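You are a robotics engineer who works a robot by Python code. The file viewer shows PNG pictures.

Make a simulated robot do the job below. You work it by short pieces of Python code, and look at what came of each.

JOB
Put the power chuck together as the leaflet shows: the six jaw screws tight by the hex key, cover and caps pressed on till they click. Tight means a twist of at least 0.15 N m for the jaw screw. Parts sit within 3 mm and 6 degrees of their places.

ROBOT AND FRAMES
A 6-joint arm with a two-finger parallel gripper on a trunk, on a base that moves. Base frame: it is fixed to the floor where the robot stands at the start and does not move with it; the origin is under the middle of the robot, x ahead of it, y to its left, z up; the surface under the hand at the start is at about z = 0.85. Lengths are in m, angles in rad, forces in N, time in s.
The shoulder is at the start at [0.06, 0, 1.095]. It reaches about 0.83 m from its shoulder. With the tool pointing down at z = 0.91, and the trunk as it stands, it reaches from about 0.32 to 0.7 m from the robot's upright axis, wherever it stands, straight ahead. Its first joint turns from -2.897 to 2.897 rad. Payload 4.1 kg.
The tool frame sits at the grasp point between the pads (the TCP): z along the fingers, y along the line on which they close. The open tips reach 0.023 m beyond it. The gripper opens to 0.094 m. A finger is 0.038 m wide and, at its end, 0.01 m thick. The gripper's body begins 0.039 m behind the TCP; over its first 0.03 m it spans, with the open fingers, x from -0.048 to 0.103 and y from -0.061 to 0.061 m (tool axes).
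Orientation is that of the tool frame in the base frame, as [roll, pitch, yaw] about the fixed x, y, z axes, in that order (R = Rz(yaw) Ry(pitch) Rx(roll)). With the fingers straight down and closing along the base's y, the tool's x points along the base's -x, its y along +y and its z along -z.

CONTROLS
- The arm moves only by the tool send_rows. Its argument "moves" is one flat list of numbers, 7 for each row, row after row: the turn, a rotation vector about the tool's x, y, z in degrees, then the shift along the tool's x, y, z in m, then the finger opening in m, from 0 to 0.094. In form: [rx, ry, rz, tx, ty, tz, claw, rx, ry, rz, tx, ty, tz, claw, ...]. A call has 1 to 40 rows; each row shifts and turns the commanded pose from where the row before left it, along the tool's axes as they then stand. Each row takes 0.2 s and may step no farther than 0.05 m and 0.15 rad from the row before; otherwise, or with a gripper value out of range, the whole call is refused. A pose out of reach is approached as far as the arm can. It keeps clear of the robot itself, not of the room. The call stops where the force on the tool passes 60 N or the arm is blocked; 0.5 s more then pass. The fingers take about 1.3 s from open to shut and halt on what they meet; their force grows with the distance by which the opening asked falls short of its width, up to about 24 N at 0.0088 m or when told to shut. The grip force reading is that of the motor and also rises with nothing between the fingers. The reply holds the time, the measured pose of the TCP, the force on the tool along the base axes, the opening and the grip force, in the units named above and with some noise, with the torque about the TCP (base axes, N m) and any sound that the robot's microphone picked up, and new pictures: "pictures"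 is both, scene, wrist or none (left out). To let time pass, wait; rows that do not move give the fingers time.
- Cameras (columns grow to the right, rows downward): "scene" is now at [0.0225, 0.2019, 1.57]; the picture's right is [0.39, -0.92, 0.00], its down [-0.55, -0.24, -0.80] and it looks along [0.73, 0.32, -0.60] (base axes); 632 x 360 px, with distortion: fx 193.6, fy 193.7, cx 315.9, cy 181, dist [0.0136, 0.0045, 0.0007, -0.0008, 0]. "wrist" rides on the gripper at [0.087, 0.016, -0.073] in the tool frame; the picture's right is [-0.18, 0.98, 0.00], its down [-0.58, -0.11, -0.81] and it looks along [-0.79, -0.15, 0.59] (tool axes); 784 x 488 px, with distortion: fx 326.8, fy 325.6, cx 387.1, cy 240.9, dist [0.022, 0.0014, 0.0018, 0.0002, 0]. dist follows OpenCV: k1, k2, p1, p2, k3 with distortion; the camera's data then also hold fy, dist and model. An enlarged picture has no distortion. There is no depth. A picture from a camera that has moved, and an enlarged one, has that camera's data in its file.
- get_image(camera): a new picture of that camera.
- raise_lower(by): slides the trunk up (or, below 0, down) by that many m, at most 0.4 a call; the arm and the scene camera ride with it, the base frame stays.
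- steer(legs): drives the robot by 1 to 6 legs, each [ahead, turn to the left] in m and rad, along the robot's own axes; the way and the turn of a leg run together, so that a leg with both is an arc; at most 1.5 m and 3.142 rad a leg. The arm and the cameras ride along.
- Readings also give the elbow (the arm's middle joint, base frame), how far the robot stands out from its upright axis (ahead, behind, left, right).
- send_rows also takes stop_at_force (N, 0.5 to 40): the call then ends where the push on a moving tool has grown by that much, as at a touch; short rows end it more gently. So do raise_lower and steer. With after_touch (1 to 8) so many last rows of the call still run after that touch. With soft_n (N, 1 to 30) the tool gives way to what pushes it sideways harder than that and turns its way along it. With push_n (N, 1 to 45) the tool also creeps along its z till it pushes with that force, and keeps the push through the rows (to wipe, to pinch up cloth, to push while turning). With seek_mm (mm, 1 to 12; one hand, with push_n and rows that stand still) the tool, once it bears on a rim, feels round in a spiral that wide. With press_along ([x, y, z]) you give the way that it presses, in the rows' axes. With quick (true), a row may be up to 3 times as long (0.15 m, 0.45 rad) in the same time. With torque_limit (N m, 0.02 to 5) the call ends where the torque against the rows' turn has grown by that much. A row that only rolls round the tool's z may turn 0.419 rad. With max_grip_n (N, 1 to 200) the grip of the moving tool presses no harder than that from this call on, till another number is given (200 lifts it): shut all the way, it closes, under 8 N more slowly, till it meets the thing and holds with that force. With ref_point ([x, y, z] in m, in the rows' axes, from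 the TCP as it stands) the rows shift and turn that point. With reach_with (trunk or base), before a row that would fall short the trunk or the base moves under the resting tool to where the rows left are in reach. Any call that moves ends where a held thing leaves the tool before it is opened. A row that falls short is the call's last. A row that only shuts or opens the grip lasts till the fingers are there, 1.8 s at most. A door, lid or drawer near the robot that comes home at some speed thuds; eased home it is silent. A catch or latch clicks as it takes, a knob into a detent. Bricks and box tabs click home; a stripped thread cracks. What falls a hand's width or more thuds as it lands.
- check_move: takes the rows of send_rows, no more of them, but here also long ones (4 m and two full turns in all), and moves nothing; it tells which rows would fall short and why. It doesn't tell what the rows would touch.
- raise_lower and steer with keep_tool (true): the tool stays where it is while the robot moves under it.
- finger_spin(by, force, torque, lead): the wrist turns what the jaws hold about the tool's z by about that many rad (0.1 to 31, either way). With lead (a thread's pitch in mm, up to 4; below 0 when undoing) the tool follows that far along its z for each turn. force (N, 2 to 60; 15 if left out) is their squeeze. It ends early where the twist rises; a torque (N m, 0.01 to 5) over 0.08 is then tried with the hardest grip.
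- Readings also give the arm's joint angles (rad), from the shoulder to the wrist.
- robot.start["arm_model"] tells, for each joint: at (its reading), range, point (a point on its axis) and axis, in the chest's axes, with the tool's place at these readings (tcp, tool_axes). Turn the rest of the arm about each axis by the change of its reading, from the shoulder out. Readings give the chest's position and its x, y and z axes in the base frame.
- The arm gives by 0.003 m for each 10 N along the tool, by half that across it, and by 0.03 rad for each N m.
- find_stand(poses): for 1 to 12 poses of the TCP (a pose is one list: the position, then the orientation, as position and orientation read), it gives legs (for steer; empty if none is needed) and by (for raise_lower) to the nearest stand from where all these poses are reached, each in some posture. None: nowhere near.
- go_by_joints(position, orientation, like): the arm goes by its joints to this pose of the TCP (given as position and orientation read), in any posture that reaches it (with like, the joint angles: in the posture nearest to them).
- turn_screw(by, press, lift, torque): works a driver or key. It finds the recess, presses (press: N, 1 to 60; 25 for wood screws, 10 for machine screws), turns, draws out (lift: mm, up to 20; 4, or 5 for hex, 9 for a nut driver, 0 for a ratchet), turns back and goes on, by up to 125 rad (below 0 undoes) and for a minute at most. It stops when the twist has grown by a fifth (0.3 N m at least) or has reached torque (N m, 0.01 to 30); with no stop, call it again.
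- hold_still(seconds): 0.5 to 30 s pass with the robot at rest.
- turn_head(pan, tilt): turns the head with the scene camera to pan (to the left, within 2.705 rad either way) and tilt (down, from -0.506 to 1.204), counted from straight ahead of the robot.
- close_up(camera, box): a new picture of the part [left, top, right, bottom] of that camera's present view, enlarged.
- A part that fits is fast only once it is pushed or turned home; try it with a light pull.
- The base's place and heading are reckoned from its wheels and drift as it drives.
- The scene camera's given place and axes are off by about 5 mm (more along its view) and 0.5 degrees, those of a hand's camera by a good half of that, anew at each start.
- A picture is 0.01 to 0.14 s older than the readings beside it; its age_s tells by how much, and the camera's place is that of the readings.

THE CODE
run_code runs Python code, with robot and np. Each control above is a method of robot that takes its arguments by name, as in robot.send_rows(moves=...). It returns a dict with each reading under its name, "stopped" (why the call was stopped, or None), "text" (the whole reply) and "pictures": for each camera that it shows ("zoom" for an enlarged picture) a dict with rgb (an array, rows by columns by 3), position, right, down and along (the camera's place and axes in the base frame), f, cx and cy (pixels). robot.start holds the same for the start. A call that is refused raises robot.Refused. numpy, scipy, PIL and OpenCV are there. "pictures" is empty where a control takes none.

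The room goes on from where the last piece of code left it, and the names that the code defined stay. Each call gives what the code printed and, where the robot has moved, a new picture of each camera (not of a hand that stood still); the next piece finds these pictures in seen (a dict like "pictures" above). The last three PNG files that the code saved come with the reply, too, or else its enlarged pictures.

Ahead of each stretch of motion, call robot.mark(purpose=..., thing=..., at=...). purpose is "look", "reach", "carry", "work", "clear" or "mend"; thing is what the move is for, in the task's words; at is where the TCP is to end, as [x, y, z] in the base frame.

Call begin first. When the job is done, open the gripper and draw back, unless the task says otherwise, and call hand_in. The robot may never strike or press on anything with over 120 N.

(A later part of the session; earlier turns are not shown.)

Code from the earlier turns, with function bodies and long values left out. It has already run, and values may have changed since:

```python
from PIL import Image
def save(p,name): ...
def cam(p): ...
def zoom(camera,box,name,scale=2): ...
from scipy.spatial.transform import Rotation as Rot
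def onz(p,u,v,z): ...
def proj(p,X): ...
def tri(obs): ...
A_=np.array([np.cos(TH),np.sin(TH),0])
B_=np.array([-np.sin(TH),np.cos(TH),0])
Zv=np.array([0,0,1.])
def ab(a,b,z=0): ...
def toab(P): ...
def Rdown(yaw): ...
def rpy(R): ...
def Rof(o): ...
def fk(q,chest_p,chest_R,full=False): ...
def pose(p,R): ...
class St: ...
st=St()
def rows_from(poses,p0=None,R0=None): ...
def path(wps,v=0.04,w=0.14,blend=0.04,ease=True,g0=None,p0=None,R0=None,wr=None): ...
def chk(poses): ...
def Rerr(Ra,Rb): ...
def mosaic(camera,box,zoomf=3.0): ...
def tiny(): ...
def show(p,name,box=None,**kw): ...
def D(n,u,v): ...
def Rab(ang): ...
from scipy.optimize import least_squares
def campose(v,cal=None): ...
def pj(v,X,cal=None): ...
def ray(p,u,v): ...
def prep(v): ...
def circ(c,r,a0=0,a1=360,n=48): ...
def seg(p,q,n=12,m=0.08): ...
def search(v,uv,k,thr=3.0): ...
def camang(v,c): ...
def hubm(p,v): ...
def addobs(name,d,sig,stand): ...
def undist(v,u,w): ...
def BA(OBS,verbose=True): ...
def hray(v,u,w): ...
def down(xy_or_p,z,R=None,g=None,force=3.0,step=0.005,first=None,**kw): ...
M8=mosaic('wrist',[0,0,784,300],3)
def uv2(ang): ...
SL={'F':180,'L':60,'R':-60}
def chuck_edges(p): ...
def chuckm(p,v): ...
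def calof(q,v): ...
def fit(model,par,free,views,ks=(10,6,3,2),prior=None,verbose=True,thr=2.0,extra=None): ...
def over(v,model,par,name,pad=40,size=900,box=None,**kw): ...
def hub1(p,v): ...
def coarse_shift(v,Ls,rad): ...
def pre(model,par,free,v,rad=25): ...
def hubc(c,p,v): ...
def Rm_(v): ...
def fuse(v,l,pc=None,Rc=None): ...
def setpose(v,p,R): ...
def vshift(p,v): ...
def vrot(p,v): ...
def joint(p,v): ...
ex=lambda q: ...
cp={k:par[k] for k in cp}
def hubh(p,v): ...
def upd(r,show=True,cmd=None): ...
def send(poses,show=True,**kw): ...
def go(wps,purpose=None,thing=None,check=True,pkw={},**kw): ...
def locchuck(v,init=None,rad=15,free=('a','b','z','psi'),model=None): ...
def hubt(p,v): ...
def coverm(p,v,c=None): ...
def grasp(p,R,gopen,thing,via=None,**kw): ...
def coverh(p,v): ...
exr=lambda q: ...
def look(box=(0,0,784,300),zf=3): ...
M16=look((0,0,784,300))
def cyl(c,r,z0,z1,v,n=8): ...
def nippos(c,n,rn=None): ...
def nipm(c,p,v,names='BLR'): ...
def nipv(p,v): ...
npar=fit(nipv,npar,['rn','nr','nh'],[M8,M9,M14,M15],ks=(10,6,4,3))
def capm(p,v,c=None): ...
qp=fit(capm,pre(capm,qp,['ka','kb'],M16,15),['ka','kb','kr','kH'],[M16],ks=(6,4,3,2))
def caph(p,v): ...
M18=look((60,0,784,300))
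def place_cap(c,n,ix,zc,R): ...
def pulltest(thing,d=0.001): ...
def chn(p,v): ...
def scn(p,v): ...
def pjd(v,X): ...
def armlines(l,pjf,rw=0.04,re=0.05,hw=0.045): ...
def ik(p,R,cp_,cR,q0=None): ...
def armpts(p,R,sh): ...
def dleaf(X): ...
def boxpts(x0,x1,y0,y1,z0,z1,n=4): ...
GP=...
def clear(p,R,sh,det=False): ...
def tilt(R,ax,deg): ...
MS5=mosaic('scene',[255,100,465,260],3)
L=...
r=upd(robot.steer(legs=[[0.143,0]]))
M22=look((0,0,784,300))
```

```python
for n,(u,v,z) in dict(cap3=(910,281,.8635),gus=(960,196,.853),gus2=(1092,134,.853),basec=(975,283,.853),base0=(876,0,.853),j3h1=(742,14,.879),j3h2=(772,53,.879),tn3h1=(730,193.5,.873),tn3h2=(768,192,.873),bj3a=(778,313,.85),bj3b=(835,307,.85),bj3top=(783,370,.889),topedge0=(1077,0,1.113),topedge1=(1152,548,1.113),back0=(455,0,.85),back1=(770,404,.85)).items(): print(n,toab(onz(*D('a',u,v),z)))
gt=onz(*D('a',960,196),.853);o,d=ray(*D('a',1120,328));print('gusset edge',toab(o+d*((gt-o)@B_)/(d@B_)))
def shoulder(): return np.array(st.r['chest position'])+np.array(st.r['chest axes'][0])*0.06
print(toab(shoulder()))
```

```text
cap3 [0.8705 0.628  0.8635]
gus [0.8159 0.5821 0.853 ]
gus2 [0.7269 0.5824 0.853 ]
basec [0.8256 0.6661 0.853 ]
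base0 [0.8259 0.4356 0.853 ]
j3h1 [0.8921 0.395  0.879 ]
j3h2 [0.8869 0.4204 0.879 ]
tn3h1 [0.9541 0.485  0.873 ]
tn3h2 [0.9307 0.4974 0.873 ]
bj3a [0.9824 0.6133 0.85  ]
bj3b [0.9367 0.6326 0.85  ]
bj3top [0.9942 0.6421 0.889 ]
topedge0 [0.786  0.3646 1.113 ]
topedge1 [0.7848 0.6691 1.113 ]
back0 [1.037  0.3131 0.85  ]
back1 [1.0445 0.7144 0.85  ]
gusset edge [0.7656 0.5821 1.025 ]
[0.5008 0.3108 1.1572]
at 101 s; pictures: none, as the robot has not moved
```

```python
def intool(v,u,w,y):
    o,d=ray(v,u,w);o=v['tR'].T@(o-v['tp']);d=v['tR'].T@d;return o+d*(y-o[1])/d[1]
hw=M22['w']/2
for uv in [(608,293),(664,416),(645,550),(545,528)]: print('left',intool(*D('a',*uv),-hw))
for uv in [(836,257),(838,330),(865,550)]: print('right',intool(*D('a',*uv),hw))
LF=dict(f=np.array([0.640,0.853]),t=np.array([0.794,1.115]),b0=0.243,b1=0.669)
GUS=np.array([ab(a,b,z) for b in (0.582,0.334) for z in np.linspace(0.853,1.06,22) for a in np.linspace(0.64+(z-0.853)*0.59,0.816-(z-0.853)*0.29,10)])
_dleaf=dleaf
from scipy.spatial import cKDTree
def dleaf(X): return np.minimum(_dleaf(X),cKDTree(GUS).query(np.atleast_2d(X))[0])
WALL=1.04
def clear(p,R,sh=None):
    ap=armpts(p,R,shoulder() if sh is None else sh)
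    if ap is None: return np.full(4,-1.)
    el,fa,w=ap
    fo=dleaf(np.r_[seg(fa,w,25,0),seg(el,fa,6,0)]).min()-0.045
    ha=dleaf(seg(w,p-R[:,2]*0.10,6,0)).min()-0.045
    G=p+GP@R.T;gr=dleaf(G).min();wall=WALL-max((G@A_).max(),w@A_+0.042)
    return np.array([fo,ha,gr,wall])
def Rt(yaw,t): return Rab(yaw)@Rot.from_rotvec([0,np.radians(t),0]).as_matrix()   # t>0: tips lean to the camera's side
print(toab(Rt(180,20)[:,2]))
for yaw in (140,155,170,180,195,210):
    print(yaw,[(t,(clear(ab(0.873,0.628,0.879),Rt(yaw,t))*1000).round().astype(int).tolist()) for t in (0,10,15,20,25)])
```

```text
left [ 0.0205 -0.0198  0.0192]
left [-0.0146 -0.0198  0.0201]
left [-0.0116 -0.0198 -0.0156]
left [ 0.0246 -0.0198 -0.0321]
right [ 0.044   0.0198 -0.0131]
right [0.0163 0.0198 0.0057]
right [ 0.0099  0.0198 -0.0313]
[-0.342   0.     -0.9397]
140 [(0, [2, 53, 34, 112]), (10, [20, 63, 35, 99]), (15, [27, 67, 36, 90]), (20, [33, 71, 38, 79]), (25, [39, 75, 40, 68])]
155 [(0, [2, 53, 30, 111]), (10, [22, 67, 36, 94]), (15, [30, 72, 39, 83]), (20, [37, 77, 42, 70]), (25, [42, 82, 46, 57])]
170 [(0, [2, 53, 36, 113]), (10, [23, 69, 44, 95]), (15, [31, 76, 48, 80]), (20, [37, 82, 53, 65]), (25, [42, 88, 56, 51])]
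180 [(0, [2, 53, 39, 117]), (10, [22, 71, 41, 94]), (15, [30, 78, 41, 79]), (20, [36, 84, 41, 64]), (25, [41, 91, 43, 50])]
195 [(0, [2, 53, 13, 112]), (10, [21, 72, 17, 95]), (15, [28, 80, 18, 81]), (20, [33, 87, 21, 67]), (25, [36, 94, 28, 53])]
210 [(0, [2, 53, 7, 111]), (10, [18, 72, 9, 95]), (15, [24, 80, 10, 85]), (20, [28, 88, 18, 73]), (25, [29, 95, 26, 60])]
at 101 s; pictures: none, as the robot has not moved
```

```python
def pathclear(wps,pkw={},sh=None,verbose=False):
    ps=path(wps,**pkw);C=np.array([clear(p,R,sh) for p,R,g in ps])*1000
    print('rows',len(ps),'min clearance [forearm,hand,gripper,wall] mm',C.min(0).round(),'at rows',C.argmin(0))
    if verbose: print(C.round().T)
    return C.min()
Rc=Rt(170,15)
def capgrip(x,y,R):   # TCP for a cap standing at (x,y): lowest tip corner 2 mm over the table
    tip=np.array([x,y,0.8497+0.002+0.018*np.sin(np.radians(15))]);xh=R[:,0]*[1,1,0];xh/=np.linalg.norm(xh)
    return tip+xh*0.004-R[:,2]*0.023
c3=ab(0.8705,0.628);pg=capgrip(c3[0],c3[1],Rc);print(toab(pg))
wps=[(ab(0.925,0.50,1.20),Rab(205),0.03),(ab(0.935,0.60,1.07),Rt(172,5),0.03),(pg-Rc[:,2]*0.05,Rc,0.028)]
m=pathclear(wps,dict(blend=0.06),verbose=True)
if m>20:
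    r=go(wps,'reach','third cap',pkw=dict(blend=0.06))
    M23=look((0,0,784,300));show(M23,'a.png',size=1400)
```

```text
[0.8724 0.6277 0.8786]
rows 15 min clearance [forearm,hand,gripper,wall] mm [57. 89. 27. 49.] at rows [14 12 12  9]
[[243. 243. 244. 245. 245. 239. 225. 204. 182. 159. 134. 109.  84.  65.  57.]
 [170. 171. 173. 175. 178. 173. 162. 144. 129. 114. 101.  91.  89.  90.  91.]
 [140. 139. 139. 141. 138. 128. 111.  86.  62.  41.  31.  28.  27.  36.  41.]
 [104.  95.  86.  79.  71.  63.  56.  53.  51.  49.  50.  56.  61.  66.  68.]]
t 104.9 ab [0.8853 0.6255 0.926 ] F [ 0.1 -0.4 -0.2] T [ 0.03 -0.01  0.01] w 0.028 gf 0.1 |  
   meas-cmd mm [ 0.1  0.1 -0.9] deg [0.19 0.06 0.07] q [-0.618, 0.92, 0.0, 1.466, 0.232, 0.953, 0.639]
at 105 s; pictures: scene, wrist, c.png, a.png
```

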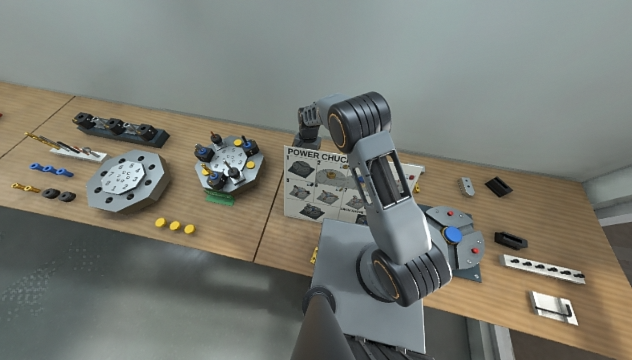

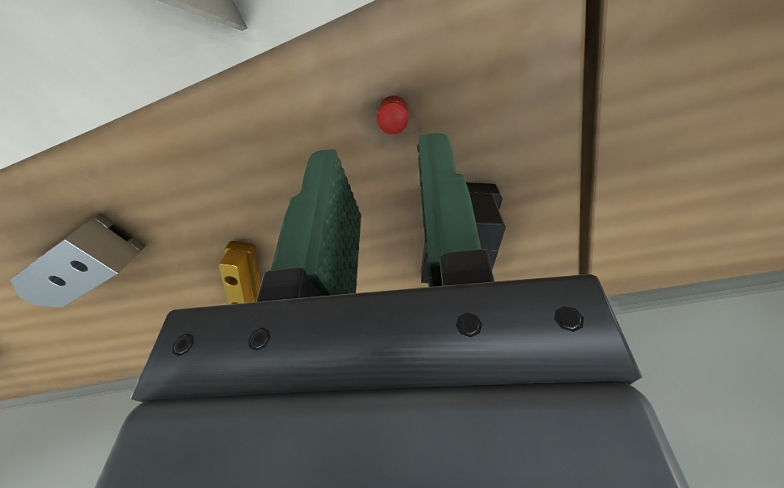

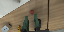

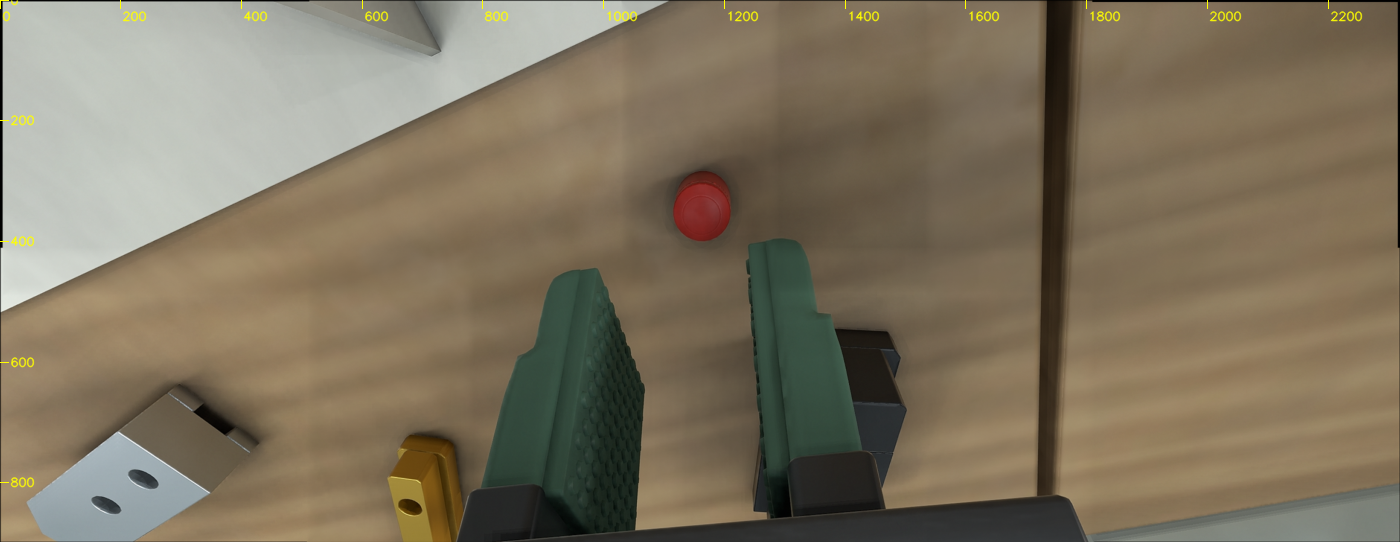

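```python
x=toab(onz(*D('a',703,211),0.862));qp3=dict(qp,ka=x[0],kb=x[1])
qp3=fit(capm,pre(capm,qp3,['ka','kb'],M23,15),['ka','kb'],[M23],ks=(6,4,3,2))
c3=ab(qp3['ka'],qp3['kb']);pg=capgrip(c3[0],c3[1],Rc);print(toab(pg),clear(pg,Rc))
robot.mark(purpose='reach',thing='third cap',at=[float(x) for x in pg])
ps=path([(pg-Rc[:,2]*0.035,Rc,0.026),(pg,Rc,0.026)],v=0.006,ease=False,blend=0.005)
r=send(ps,stop_at_force=4)
if not r['stopped']:
    r=send([(pg,Rc,0.0)])
    M24=look((300,100,480,260),4)
    def capw(p,v): return capm(p,v)[2:]
    q24=fit(capw,pre(capw,qp3,['ka','kb'],M24,25),['ka','kb'],[M24],ks=(6,4,3,2))
    CAPT=M24['tR'].T@(ab(q24['ka'],q24['kb'],0.8497)-M24['tp']);print('cap foot in tool',CAPT)
    over(M24,capw,q24,'a.png',size=500)
p=zoom('scene',[285,90,385,175],'b.png',1.5)
```

```text
fit: ka=0.87038(0.00004), kb=0.63109(0.00004) | n,med px [(52, 0.23)]
[0.8723 0.6307 0.8786] [0.0298 0.076  0.0478 0.0806]
t 107.3 ab [0.8726 0.6313 0.8786] F [ 0.6  0.2 -0.7] T [-0.02  0.01 -0.01] w 0.026 gf 0.0 |  
t 108.1 ab [0.8726 0.6304 0.8788] F [-0.3 -0.5 -0.2] T [-0.02 -0.01  0.03] w 0.0143 gf 24.3 |  ['mean force: [0.04, 0.24, 0.02]']
fit: ka=0.86978(0.00003), kb=0.63124(0.00006) | n,med px [(19, 0.18)]
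cap foot in tool [-0.005  -0.0002  0.0287]
at 108 s; pictures: scene, wrist, c.png, a.png, b.png
```

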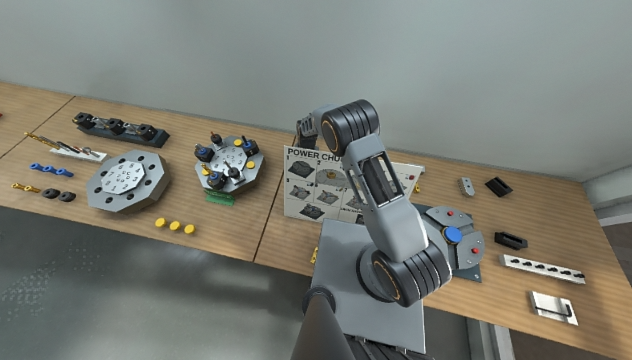

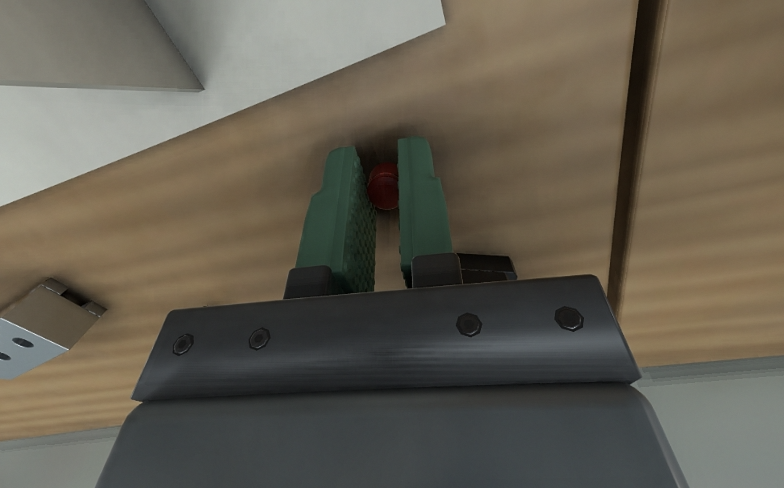

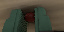

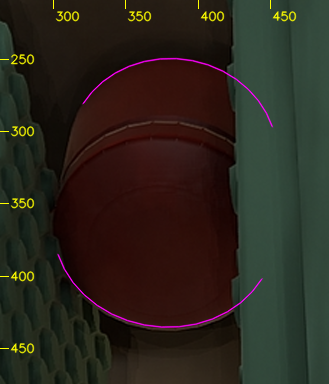

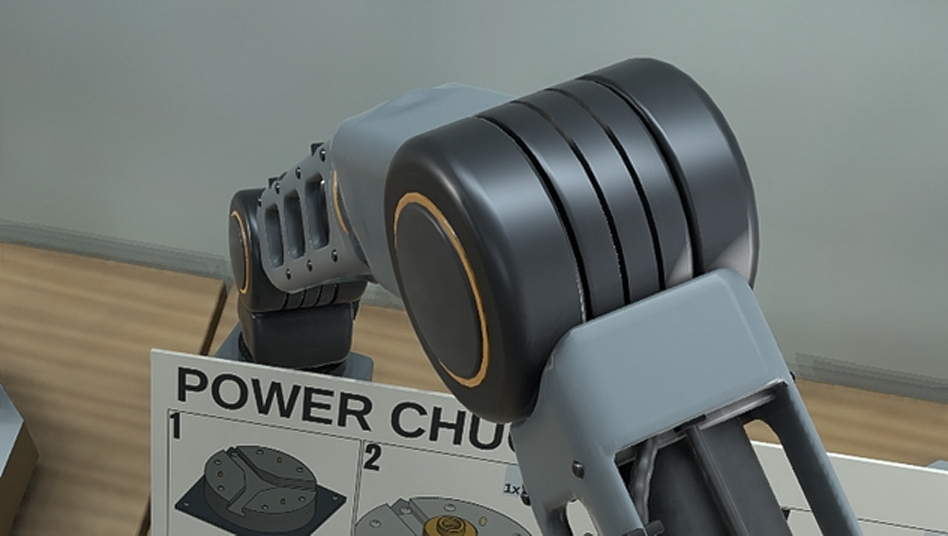

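```python
CAPT=np.array([-0.0052,0,0.0287])
cp.update(a=0.659+0.005,b=0.075-0.0065,psi=-1.25)
Rp=Rt(145,15)
tg=nippos(cp,'L')+Zv*(0.0096+0.014)-Rp@CAPT;print(toab(tg))
wps=[(pg-Rc[:,2]*0.05,Rc,0.0),(ab(0.925,0.615,0.99),Rt(172,10),0.0),(ab(0.935,0.50,1.06),Rt(175,5),0.0),(ab(0.925,0.10,1.05),Rt(175,8),0.0),(ab(0.74,0.05,1.04),Rt(160,13),0.0),(tg+ab(0.005,-0.008,0.03),Rp,0.0),(tg,Rp,0.0)]
pk=dict(blend=0.06,v=0.045)
m=pathclear(wps,pk,verbose=True);chk(path(wps,**pk))
print(robot.check_move(moves=rows_from(path(wps,**pk)+[(tg-Zv*0.03,Rp,0.0)]))['text'])
```

```text
[0.6293 0.1339 0.9724]
rows 24 min clearance [forearm,hand,gripper,wall] mm [42. 88. 33. 44.] at rows [ 0  0 11  4]
[[ 42.  68.  95. 115. 130. 141. 147. 148. 148. 147. 146. 145. 148. 158. 167. 171. 168. 169. 172. 169. 159. 152. 146. 139.]
 [ 88.  94. 101. 104. 105. 107. 110. 110. 109. 108. 107. 106. 112. 129. 143. 146. 139. 140. 146. 146. 138. 130. 122. 114.]
 [ 47.  40.  38.  41.  40.  37.  37.  37.  36.  35.  34.  33.  37.  53.  81.  97. 109. 123. 129. 129. 120. 110. 100.  93.]
 [ 74.  61.  48.  44.  44.  45.  44.  45.  45.  46.  46.  47.  47.  48.  58.  82. 119. 159. 199. 236. 272. 307. 328. 331.]]
every row is in reach
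every row is in reach
at 108 s; pictures: scene, wrist
```

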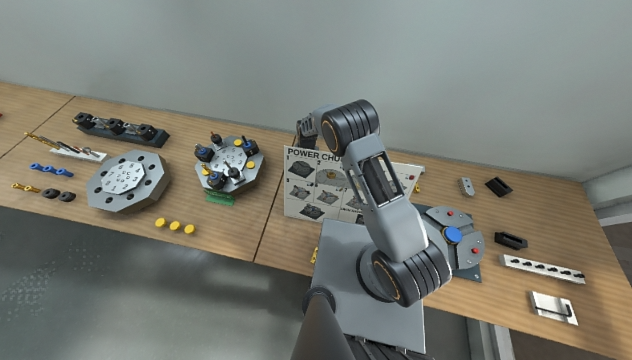

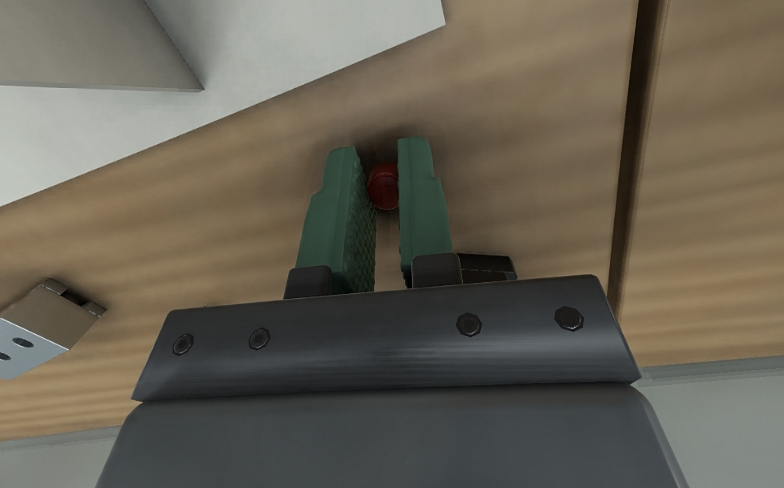

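```python
r=go(wps,'carry','third cap',pkw=pk)
M25=look((0,0,784,300))
def chn(p,v): return chuckm(p,v)+nipm(p,npar,v,'L')*2
c25=locchuck(M25,rad=45,model=chn)
def capt(p,v): return capm(qp,v,v['tp']+v['tR']@[p['ix'],p['iy'],p['iz']])[2:]
i25=fit(capt,dict(ix=CAPT[0],iy=0,iz=CAPT[2]),['ix','iy'],[M25],ks=(5,3,2))
over(M25,lambda p,v:chn(c25,v)+capt(i25,v),c25,'a.png',size=1300)
```

```text
t 113.4 ab [0.6278 0.1356 0.9692] F [-0.   0.1 -0.2] T [-0.02  0.01 -0.02] w 0.0143 gf 24.2 |  
   meas-cmd mm [-1.5  1.7 -3.2] deg [ 0.17  0.16 -0.19] q [0.888, 0.272, 0.0, 2.543, -0.124, 0.588, -0.159]
fit: a=0.66292(0.00004), b=0.06856(0.00005), z=0.91867(0.00006), psi=-1.61803(0.03849) | n,med px [(163, 0.56)]
fit: ix=-0.00506(0.00007), iy=-0.00031(0.00007) | n,med px [(23, 0.43)]
at 113 s; pictures: scene, wrist, c.png, a.png
```

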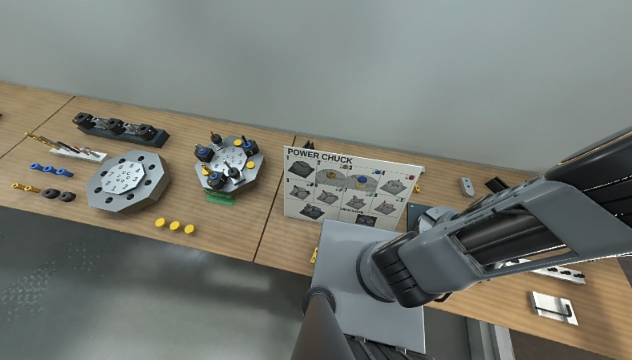

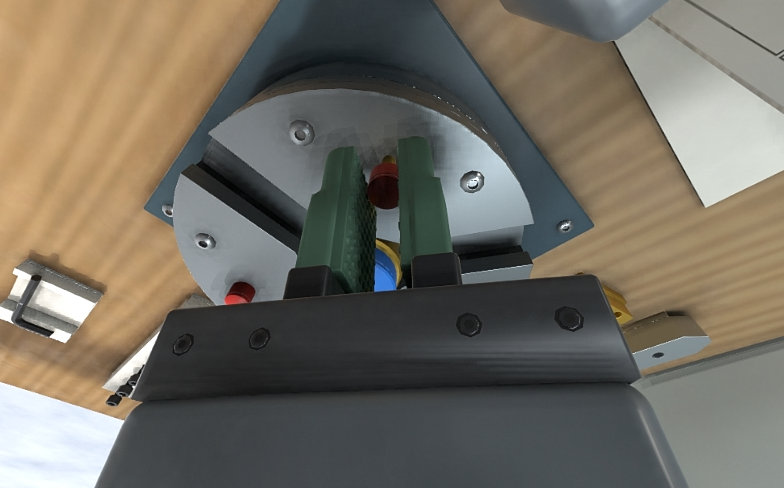

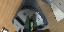

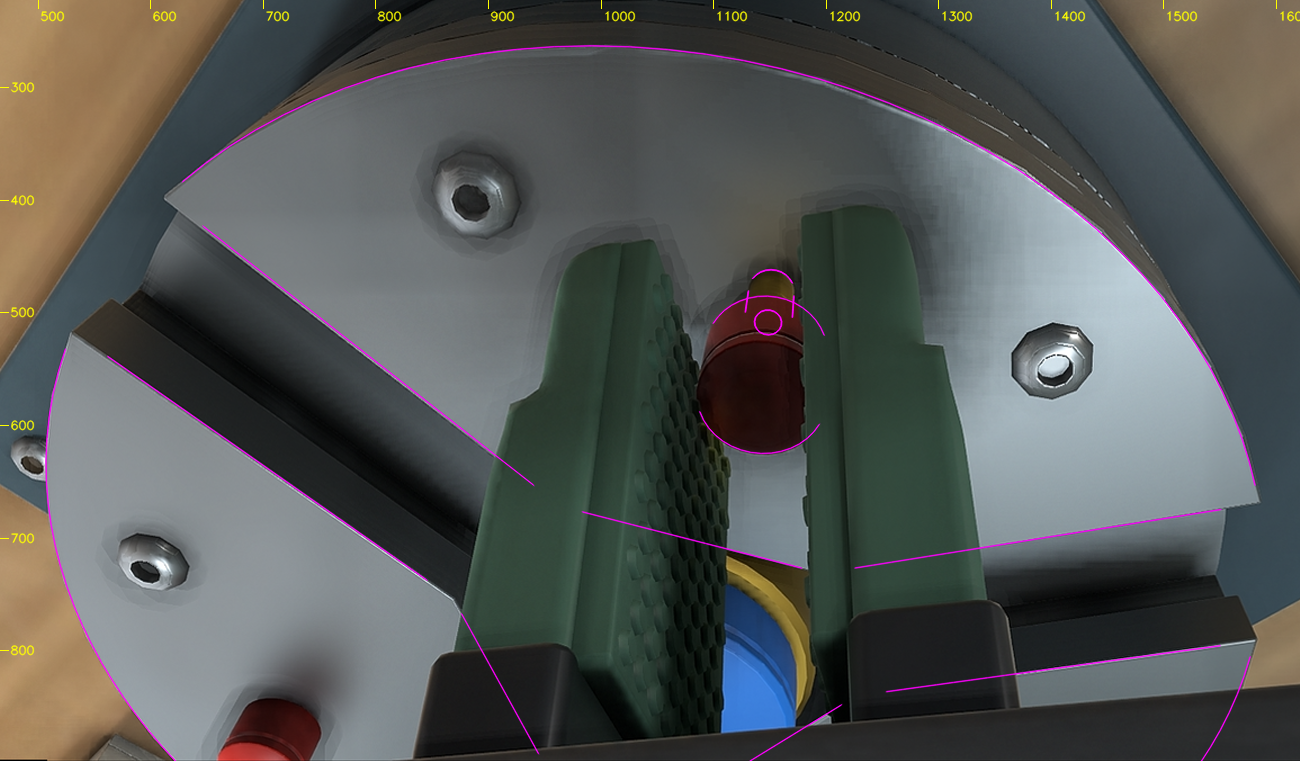

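```python
seat=nippos(c25,'L')-Rp@CAPT;print('corr mm',(toab(seat-st.p)*1000).round(1))
robot.mark(purpose='work',thing='third cap',at=[float(x) for x in seat])
r=down(seat,seat[2]-0.0055,Rp,0.0,force=14.0,step=0.0035,first=1)
print('above seat mm',round((st.mp[2]-seat[2])*1000,1))
```

```text
corr mm [  0.7  -1.6 -21.2]
t 115.8 ab [0.6297 0.1328 0.948 ] F [0.7 0.5 0.2] T [-0.06  0.02 -0.02] w 0.0143 gf 24.4 | stopped in row 8: the force on the tool changed by as much as was asked; the commanded pose now lies on the ro ['heard: snap']
above seat mm 0.3
at 116 s; pictures: scene, wrist
```

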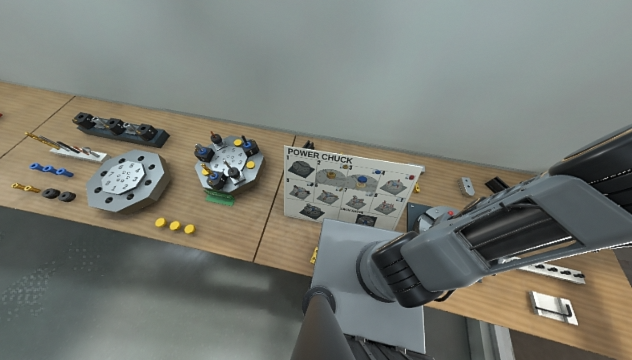

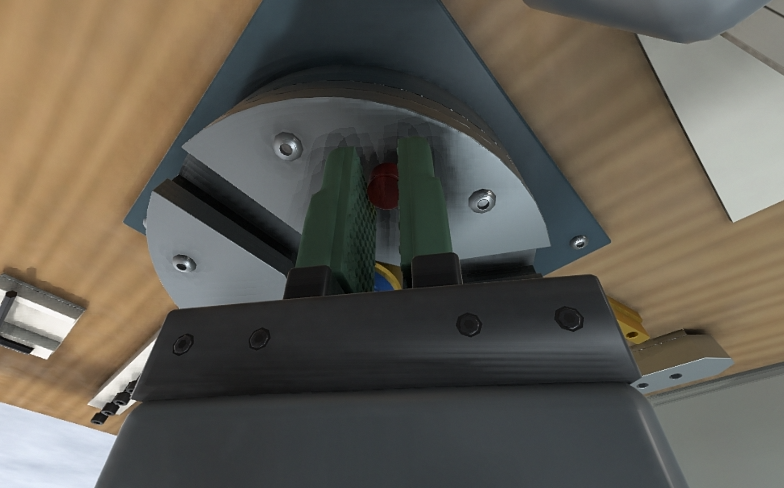

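```python
r=pulltest('third cap',0.0013)
if r['contact_force'][2]<-1.0:
    robot.mark(purpose='clear',thing='third cap',at=[float(x) for x in st.p+[0,0,0.04]])
    r=send([(st.p-[0,0,0.001],st.R,0.026)],show=False)
cpF={k:c25[k] for k in cp};cpF['z']=0.9194
show(M8,'a.png',box=[0,400,520,660],size=1200,gamma=0.5)
show(M18,'b.png',box=[150,500,600,780],size=1100,gamma=0.5)
```

```text
t 116.4 ab [0.6298 0.1327 0.9481] F [ 0.9  2.7 -3.3] T [ 0.06 -0.04 -0.04] w 0.0143 gf 23.9 |  ['mean force: [-0.88, 2.16, -3.14]']
at 117 s; pictures: scene, wrist, a.png, b.png
```

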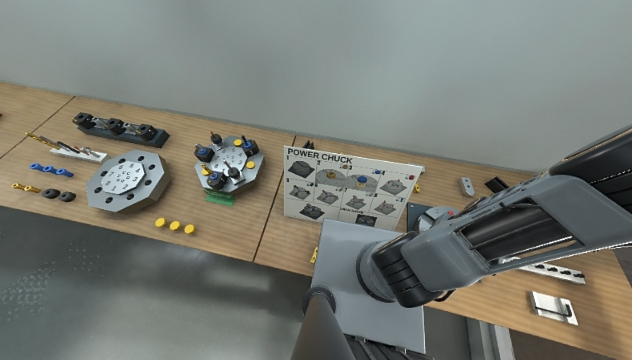

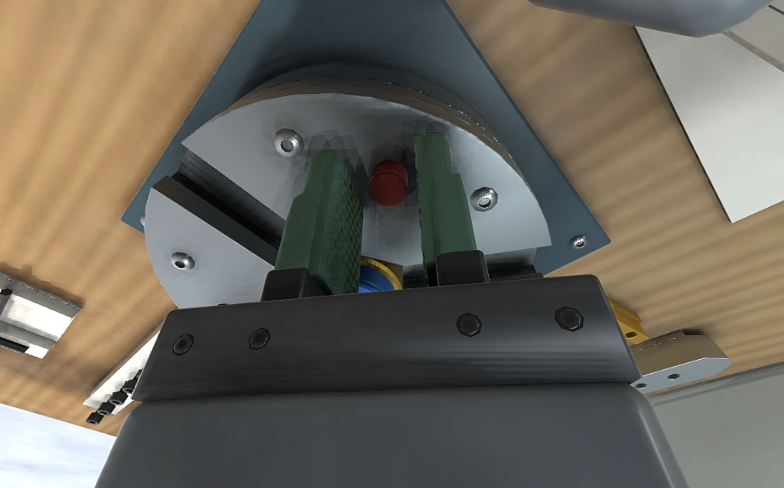

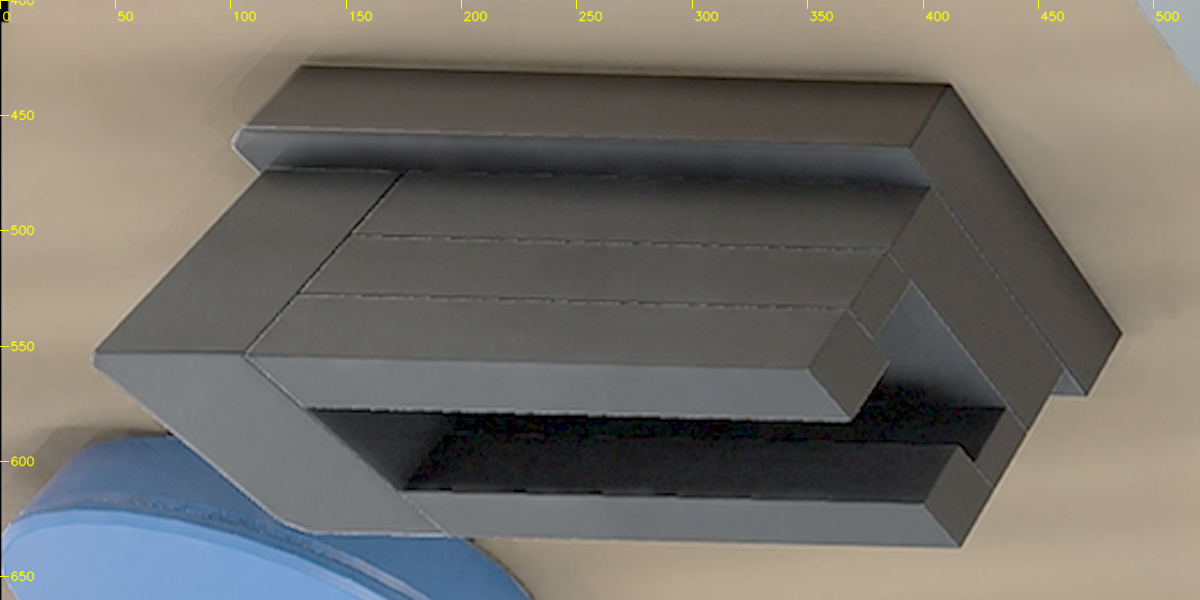

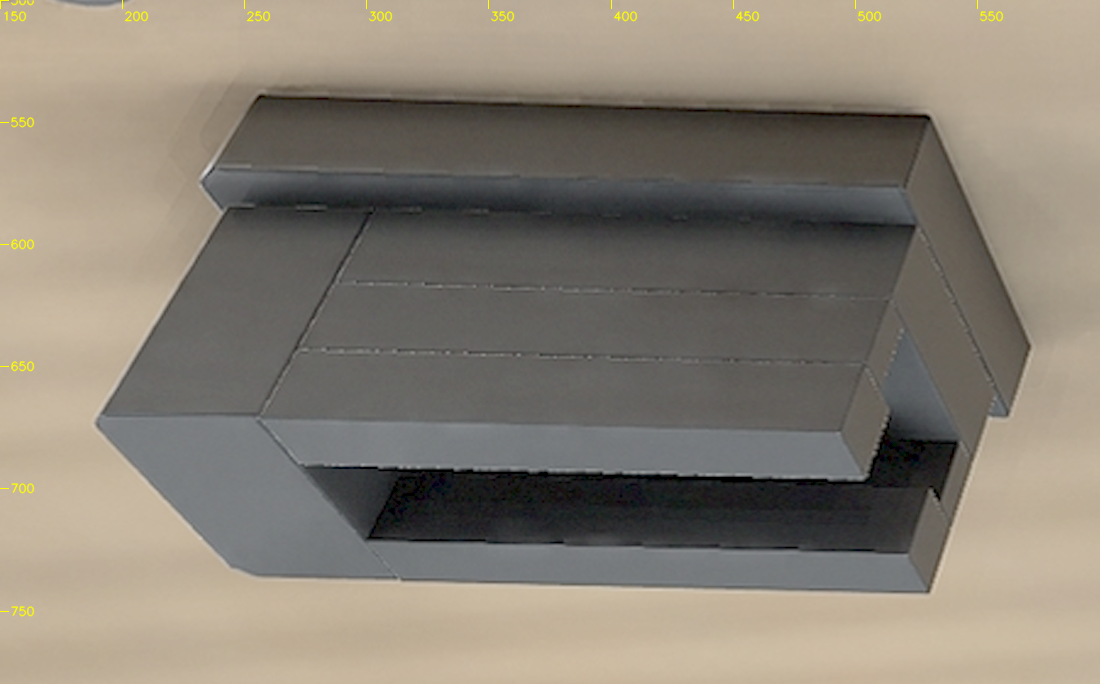

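```python
def frame(a,b,z,ang):
    u,t=uv2(ang);T=np.eye(4);T[:3,:3]=np.stack([u,t,Zv],1);T[:3,3]=ab(a,b,z);return T
def tf(T,X): return np.atleast_2d(X)@T[:3,:3].T+T[:3,3]
pa={'0,wf,0':(950,84),'0,wf,hf':(910,148),'0,wb,hf':(931,187),'0,-wf,0':(1121,334),'0,-wf,hf':(1087,395),'0,wb,H':(809,368),'0,wn,H':(852,421),'0,-wn,H':(925,503),'0,-wb,H':(961,546),'0,wb,z1':(888,250),'0,wb,z2':(849,308),'0,wn,z2':(888,362),'0,wt,z1':(911,280),'0,-wt,z1':(1004,407),'0,-wn,z2':(962,446),'-Ls,wb,H':(245,354),'-Ls,wn,H':(307,408),'-Ls,-wn,H':(402,489),'-L+c,wb,H':(96,351),'-L,wb-c,H':(92,360),'-L,-wb+c,H':(283,525),'-L+c,-wb,H':(313,533),'-L+c,wf,0':(302,66),'-L+c,wf,hf':(243,126)}
pb={'0,wf,0':(929,116),'0,wf,hf':(904,188),'0,wb,hf':(917,224),'0,-wf,0':(1030,346),'0,-wf,hf':(1008,415),'0,wb,H':(841,432),'0,wn,H':(868,480),'0,-wn,H':(907,552),'0,-wb,H':(930,592),'0,wb,z1':(890,298),'0,wb,z2':(865,364),'0,-wt,z1':(957,440),'0,-wn,z2':(931,487),'-Ls,wb,H':(259,417),'-Ls,wn,H':(301,465),'-Ls,-wn,H':(366,538),'-L+c,wb,H':(103,414),'-L,wb-c,H':(96,424),'-L,-wb+c,H':(233,568),'-L+c,-wb,H':(257,576),'-L+c,wf,0':(260,95)}
def fitpts(obs,dims,free,pose0,z=0.8497):
    """obs: list of (viewname, {expr:(u,v)}); each view gets its own pose a,b,ang"""
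    n=len(obs)
    def res(x):
        d=dict(dims);d.update(zip(free,x[3*n:]));out=[]
        for i,(vn,pk) in enumerate(obs):
            T=frame(x[3*i],x[3*i+1],z,x[3*i+2])
            for e,uv in pk.items():
                v,u_,w_=D(vn,*uv);out+=list(pj(v,tf(T,eval('[%s]'%e,{},d)))[0]-[u_,w_])
        return np.array(out)
    s=least_squares(res,list(pose0)*n+[dims[k] for k in free],x_scale='jac',loss='soft_l1')
    d=dict(dims);d.update(zip(free,s.x[3*n:]));print('poses',s.x[:3*n].reshape(-1,3),'rms',np.sqrt(np.mean(res(s.x)**2)).round(2),{k:round(d[k]*1000,2) for k in free})
    return s.x[:3*n].reshape(-1,3),d
BJ=dict(wf=.02,hf=.01,wb=.014,H=.04,wn=.006,z1=.021,z2=.03,wt=.01,Ls=.055,L=.072,c=.002)
ps_,BJ=fitpts([('a',pa),('b',pb)],BJ,list(BJ),(0.70,-0.12,100))
bj2A=ps_.mean(0)
show(M16,'a.png',box=[0,400,800,900],size=700,gamma=0.7)
show(M25,'b.png',box=[480,360,760,620],size=700,gamma=0.5)
show(M25,'c.png',box=[1400,620,1660,860],size=700,gamma=0.5)
```

```text
poses [[ 0.7051 -0.1226 77.2224]
 [ 0.707  -0.1237 76.9806]] rms 0.86 {'wf': np.float64(18.62), 'hf': np.float64(10.85), 'wb': np.float64(13.9), 'H': np.float64(39.67), 'wn': np.float64(6.4), 'z1': np.float64(21.87), 'z2': np.float64(30.85), 'wt': np.float64(9.54), 'Ls': np.float64(55.92), 'L': np.float64(72.6), 'c': np.float64(1.8)}
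at 117 s; pictures: a.png, b.png, c.png
```

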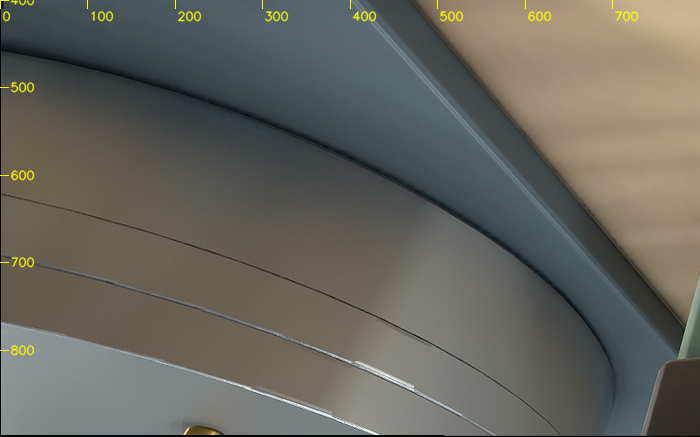

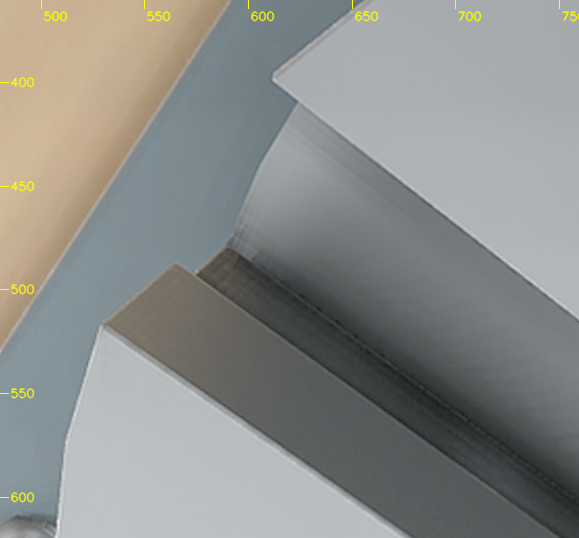

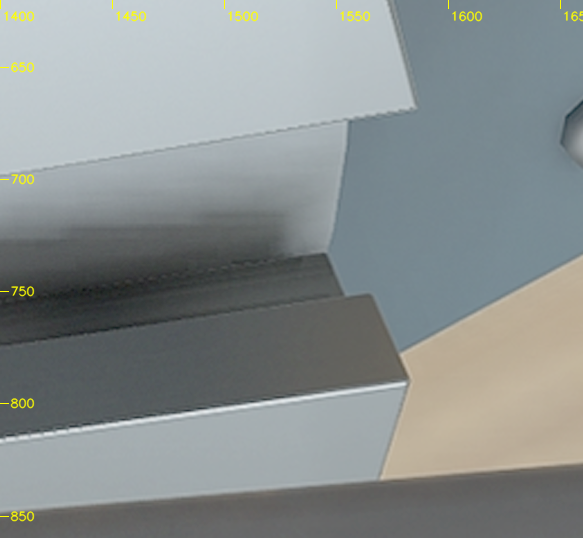

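```python
def oncyl(d,c,n):
    o,dd=ray(*d);C=ab(c['a'],c['b'],c['z']);f=(o-C)[:2];A=dd[:2]@dd[:2];Bq=2*f@dd[:2];Cq=f@f-0.1049**2
    u,t=uv2(SL[n]+c['psi']);out=[]
    for s in(-1,1):
        X=o+dd*(-Bq+s*np.sqrt(Bq*Bq-4*A*Cq))/(2*A)-C;out.append((np.array([X@u,X@t,X[2]])*1000).round(2))
    return out
def onslotplane(d,c,n,w):
    o,dd=ray(*d);C=ab(c['a'],c['b'],c['z']);u,t=uv2(SL[n]+c['psi']);X=o+dd*(w-(o-C)@t)/(dd@t)-C;return (np.array([X@u,X@t,X[2]])*1000).round(2)
for uv in [(103,323),(177,264),(228,246)]: print(oncyl(D('b',*uv),c25,'F')[1],onslotplane(D('b',*uv),c25,'F',0.0148),onslotplane(D('b',*uv),c25,'F',0.0196))
for uv in [(408,381),(370,294),(326,253)]: print(oncyl(D('c',*uv),c25,'L')[1],onslotplane(D('c',*uv),c25,'L',-0.0148),onslotplane(D('c',*uv),c25,'L',-0.0196))
for uv in [(200,226),(200,291),(200,353)]:
    o,dd=ray(*D('a',*uv));C=ab(0.659,0.075,0.9197);f=(o-C)[:2];A=dd[:2]@dd[:2];Bq=2*f@dd[:2];Cq=f@f-0.1049**2;print((o+dd*(-Bq-np.sqrt(Bq*Bq-4*A*Cq))/(2*A)-C)[2])
Image.fromarray(np.zeros((8,8,3),np.uint8)).save('c.png')
```

```text
[103.89  14.53   0.32] [103.93  14.8    0.03] [104.74  19.6   -5.22]
[103.78  15.32 -11.82] [103.69  14.8  -11.21] [104.48  19.6  -16.87]
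[102.98  20.   -23.53] [102.18  14.8  -17.17] [102.92  19.6  -23.04]
[104.01 -13.64   0.95] [104.36 -14.8   -0.21] [105.82 -19.6   -5.02]
[104.01 -13.64 -10.57] [104.36 -14.8  -11.82] [105.82 -19.6  -17.02]
[103.26 -18.5  -22.39] [102.19 -14.8  -18.22] [103.57 -19.6  -23.63]
-0.028457036575829875
-0.01532788577405253
-0.003588651337412707
at 117 s; pictures: c.png
```

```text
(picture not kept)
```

```python
BJ=dict(wf=.0188,hf=.011,wb=.014,H=.040,wn=.0065,z1=.022,z2=.031,wt=.0096,Ls=.0564,L=.073,c=.0019)
def vis(v,T,X,N):
    """keep an edge if one of its faces (normals N, part frame) looks at the camera"""
    o=np.linalg.inv(T)@np.r_[campose(v)[0],1];return any((o[:3]-np.mean(X,0))@np.array(n)>0.002 for n in N)
def bjedges(d,v,T,toponly=False):
    wf,hf,wb,H,wn,Ls,L,c=[d[k] for k in('wf','hf','wb','H','wn','Ls','L','c')];E=[]
    for s in(1,-1):
        E+=[seg([0,s*wb,H],[-L+c,s*wb,H],16),seg([0,s*wn,H],[-Ls,s*wn,H],14),seg([0,s*wn,H],[0,s*wb,H],4,.2)]
    E+=[seg([-L,wb-c,H],[-L,-wb+c,H],10),seg([-Ls,wn,H],[-Ls,-wn,H],6,.15)]
    if not toponly:
        for s in(1,-1):
            for X,N in [(seg([0,s*wf,0],[-L+c,s*wf,0],12),[(0,s,0)]),(seg([0,s*wf,hf],[-L+c,s*wf,hf],12),[(0,s,0)])]:
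                if vis(v,T,X,N): E.append(X)
        X=seg([-L,wf-c,0],[-L,-wf+c,0],10)
        if vis(v,T,X,[(-1,0,0)]): E.append(X)
        X=seg([0,wf,0],[0,-wf,0],10)
        if vis(v,T,X,[(1,0,0)]): E.append(X)
    return [tf(T,X) for X in E]
def bjm(p,v): return bjedges(BJ,v,frame(p['a'],p['b'],p['z'],p['ang']))
j3=dict(a=0.9897,b=0.6306,z=0.8497,ang=-23)
j3=fit(bjm,pre(bjm,j3,['a','b'],M23,12),['a','b','ang'],[M23,M22],ks=(6,4,3))
def bjgrip(j,g,dz=0): return tf(frame(j['a'],j['b'],0.8497,j['ang']),[-BJ['L']+g,0,0.0265+0.023+dz])[0],Rab(j['ang']+180)
pg,Rg=bjgrip(j3,0.018);print(toab(pg))
wps=[(st.p+ab(0.005,-0.005,0.04),Rp,0.03),(ab(0.75,0.05,1.04),Rt(160,8),0.04),(ab(0.93,0.10,1.05),Rab(170),0.046),(ab(0.94,0.52,1.05),Rab(165),0.046),(pg+[0,0,0.085],Rg,0.046),(pg+[0,0,0.05],Rg,0.046)]
m=pathclear(wps,pk)
if m>20:
    r=go(wps,'reach','base jaw behind the leaflet',pkw=pk)
    M26=look((130,0,650,300))
    j3=fit(bjm,pre(bjm,j3,['a','b'],M26,30),['a','b','ang'],[M26],ks=(8,5,3,2))
    over(M26,bjm,j3,'a.png',size=800,gamma=0.6,pad=80)
```

```text
fit: a=0.98941(0.00011), b=0.62945(0.00014), ang=-22.13468(0.19466) | n,med px [(29, 0.53), (70, 0.2)]
[0.9385 0.6502 0.8992]
rows 23 min clearance [forearm,hand,gripper,wall] mm [72. 99. 36. 45.] at rows [22 11 11 18]
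t 122.1 ab [0.9363 0.6506 0.947 ] F [ 0.7 -0.9 -0.1] T [-0.02 -0.   -0.02] w 0.0453 gf 0.0 |  
   meas-cmd mm [-2.2  0.4 -2.2] deg [-0.32 -0.02  0.22] q [-0.661, 0.932, 0.0, 1.337, -0.003, 0.876, 1.047]
fit: a=0.98809(0.00004), b=0.62986(0.00006), ang=-22.18774(0.09778) | n,med px [(91, 0.43)]
at 122 s; pictures: scene, wrist, c.png, a.png
```

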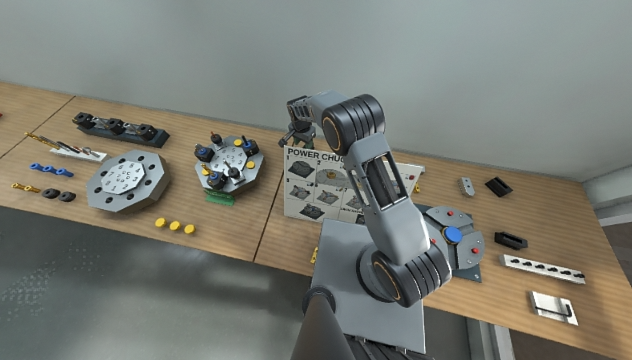

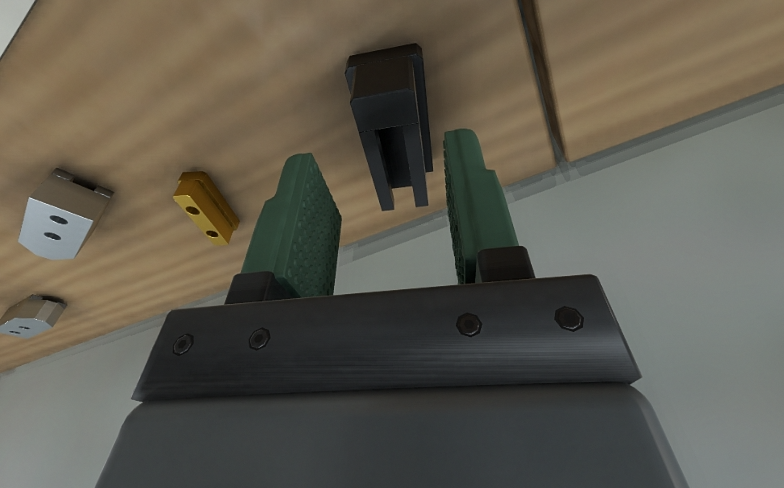

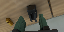

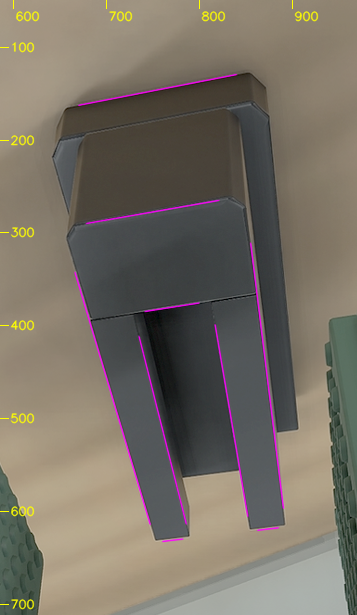

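```python
def bjm2(p,v): return bjedges(p,v,frame(p['a'],p['b'],p['z'],p['ang']))
jj=fit(bjm2,dict(BJ,**j3),['a','b','z','ang','L','Ls','wn','H'],[M26],ks=(4,3,2),thr=1.2)
pg,Rg=bjgrip(j3,0.018);print(toab(pg),clear(pg,Rg))
r=grasp(pg,Rg,0.042,'base jaw')
M27=look((255,40,516,300))
def inhand(v,p):
    """part frame from in-hand parameters (part x along -tool x, part z along -tool z)"""
    T=np.eye(4);T[:3,:3]=v['tR']@Rot.from_rotvec([p.get('rx',0),p.get('ry',0),p.get('rz',0)]).as_matrix()@np.diag([-1.,1,-1]);T[:3,3]=v['tp']+v['tR']@[p['ix'],p['iy'],p['iz']];return T
def bjh(p,v): return bjedges(BJ,v,inhand(v,p))
i27=dict(ix=-0.055,iy=0,iz=0.0495,rx=0,ry=0,rz=0)
i27=fit(bjh,pre(bjh,i27,['ix','iy'],M27,15),['ix','iy','iz','ry','rz'],[M27],ks=(6,4,3,2),thr=1.2)
over(M27,bjh,i27,'a.png',size=800,gamma=0.5,pad=80)
```

```text
fit: a=0.98804(0.00031), b=0.62983(0.00018), z=0.84930(0.00046), ang=-22.22504(0.08412), L=0.07280(0.00022), Ls=0.05605(0.00018), wn=0.00642(0.00005), H=0.03995(0.00024) | n,med px [(92, 0.07)]
[0.9372 0.6506 0.8992] [0.0474 0.1033 0.0909 0.0471]
t 123.9 ab [0.938  0.6503 0.9005] F [-0.7 -0.4  0.9] T [0.08 0.12 0.04] w 0.028 gf 24.4 |  
fit: ix=-0.05531(0.00011), iy=-0.00020(0.00007), iz=0.05049(0.00012), ry=0.00435(0.00120), rz=-0.00094(0.00193) | n,med px [(69, 0.28)]
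at 124 s; pictures: scene, wrist, c.png, a.png
```

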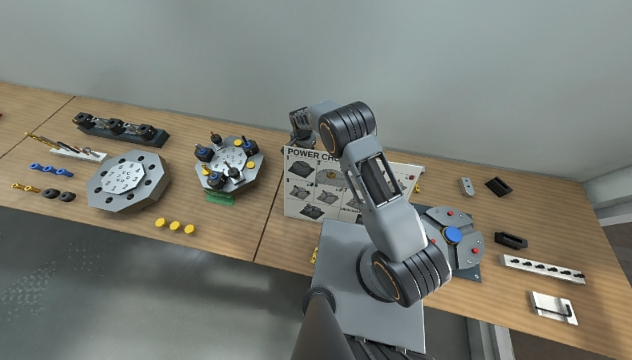

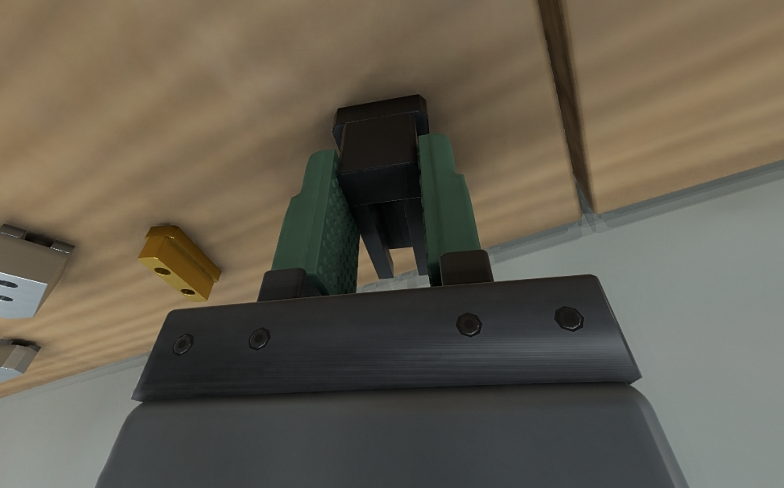

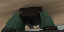

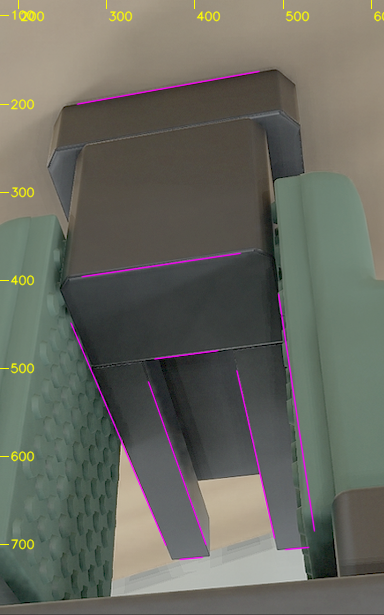

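```python
BJ.update(L=0.0729,Ls=0.0561,wn=0.00645)
show(M25,'a.png',box=[1700,0,2320,700],size=600)
for uv in [(2115,622),(1850,128)]: print(toab(onz(M25,*uv,0.853)))
def slotpose(c,n,rin,dz,ih,L,floor=-0.0232):
    """tool pose that puts the held part's inner end at radius rin, its bottom dz over the floor"""
    u,t=uv2(SL[n]+c['psi']);Tp=np.eye(4);Tp[:3,:3]=np.stack([u,t,Zv],1);Tp[:3,3]=ab(c['a'],c['b'],c['z']+floor+dz)+u*(rin+L)+t*c.get('dt',0)
    Th=inhand(dict(tp=np.zeros(3),tR=np.eye(3)),ih);T=Tp@np.linalg.inv(Th);return T[:3,3],T[:3,:3]
ih=dict(i27,ry=0,rz=0)
for rin,dz in [(0.108,0.03),(0.107,0.0015),(0.0295,0)]:
    p_,R_=slotpose(cpF,'L',rin,dz,ih,BJ['L']);print(toab(p_),clear(p_,R_),((p_+GP@R_.T)@B_).max())
```

```text
[0.8328 0.2514 0.853 ]
[0.6861 0.2497 0.853 ]
[0.7286 0.1756 0.9767] [0.0566 0.0319 0.0138 0.2531] 0.23129746228219678
[0.7281 0.1748 0.9482] [0.0472 0.027  0.0142 0.2536] 0.23044590025342232
[0.6874 0.1088 0.9467] [0.1202 0.1009 0.0833 0.2943] 0.16444984302340765
at 124 s; pictures: a.png
```

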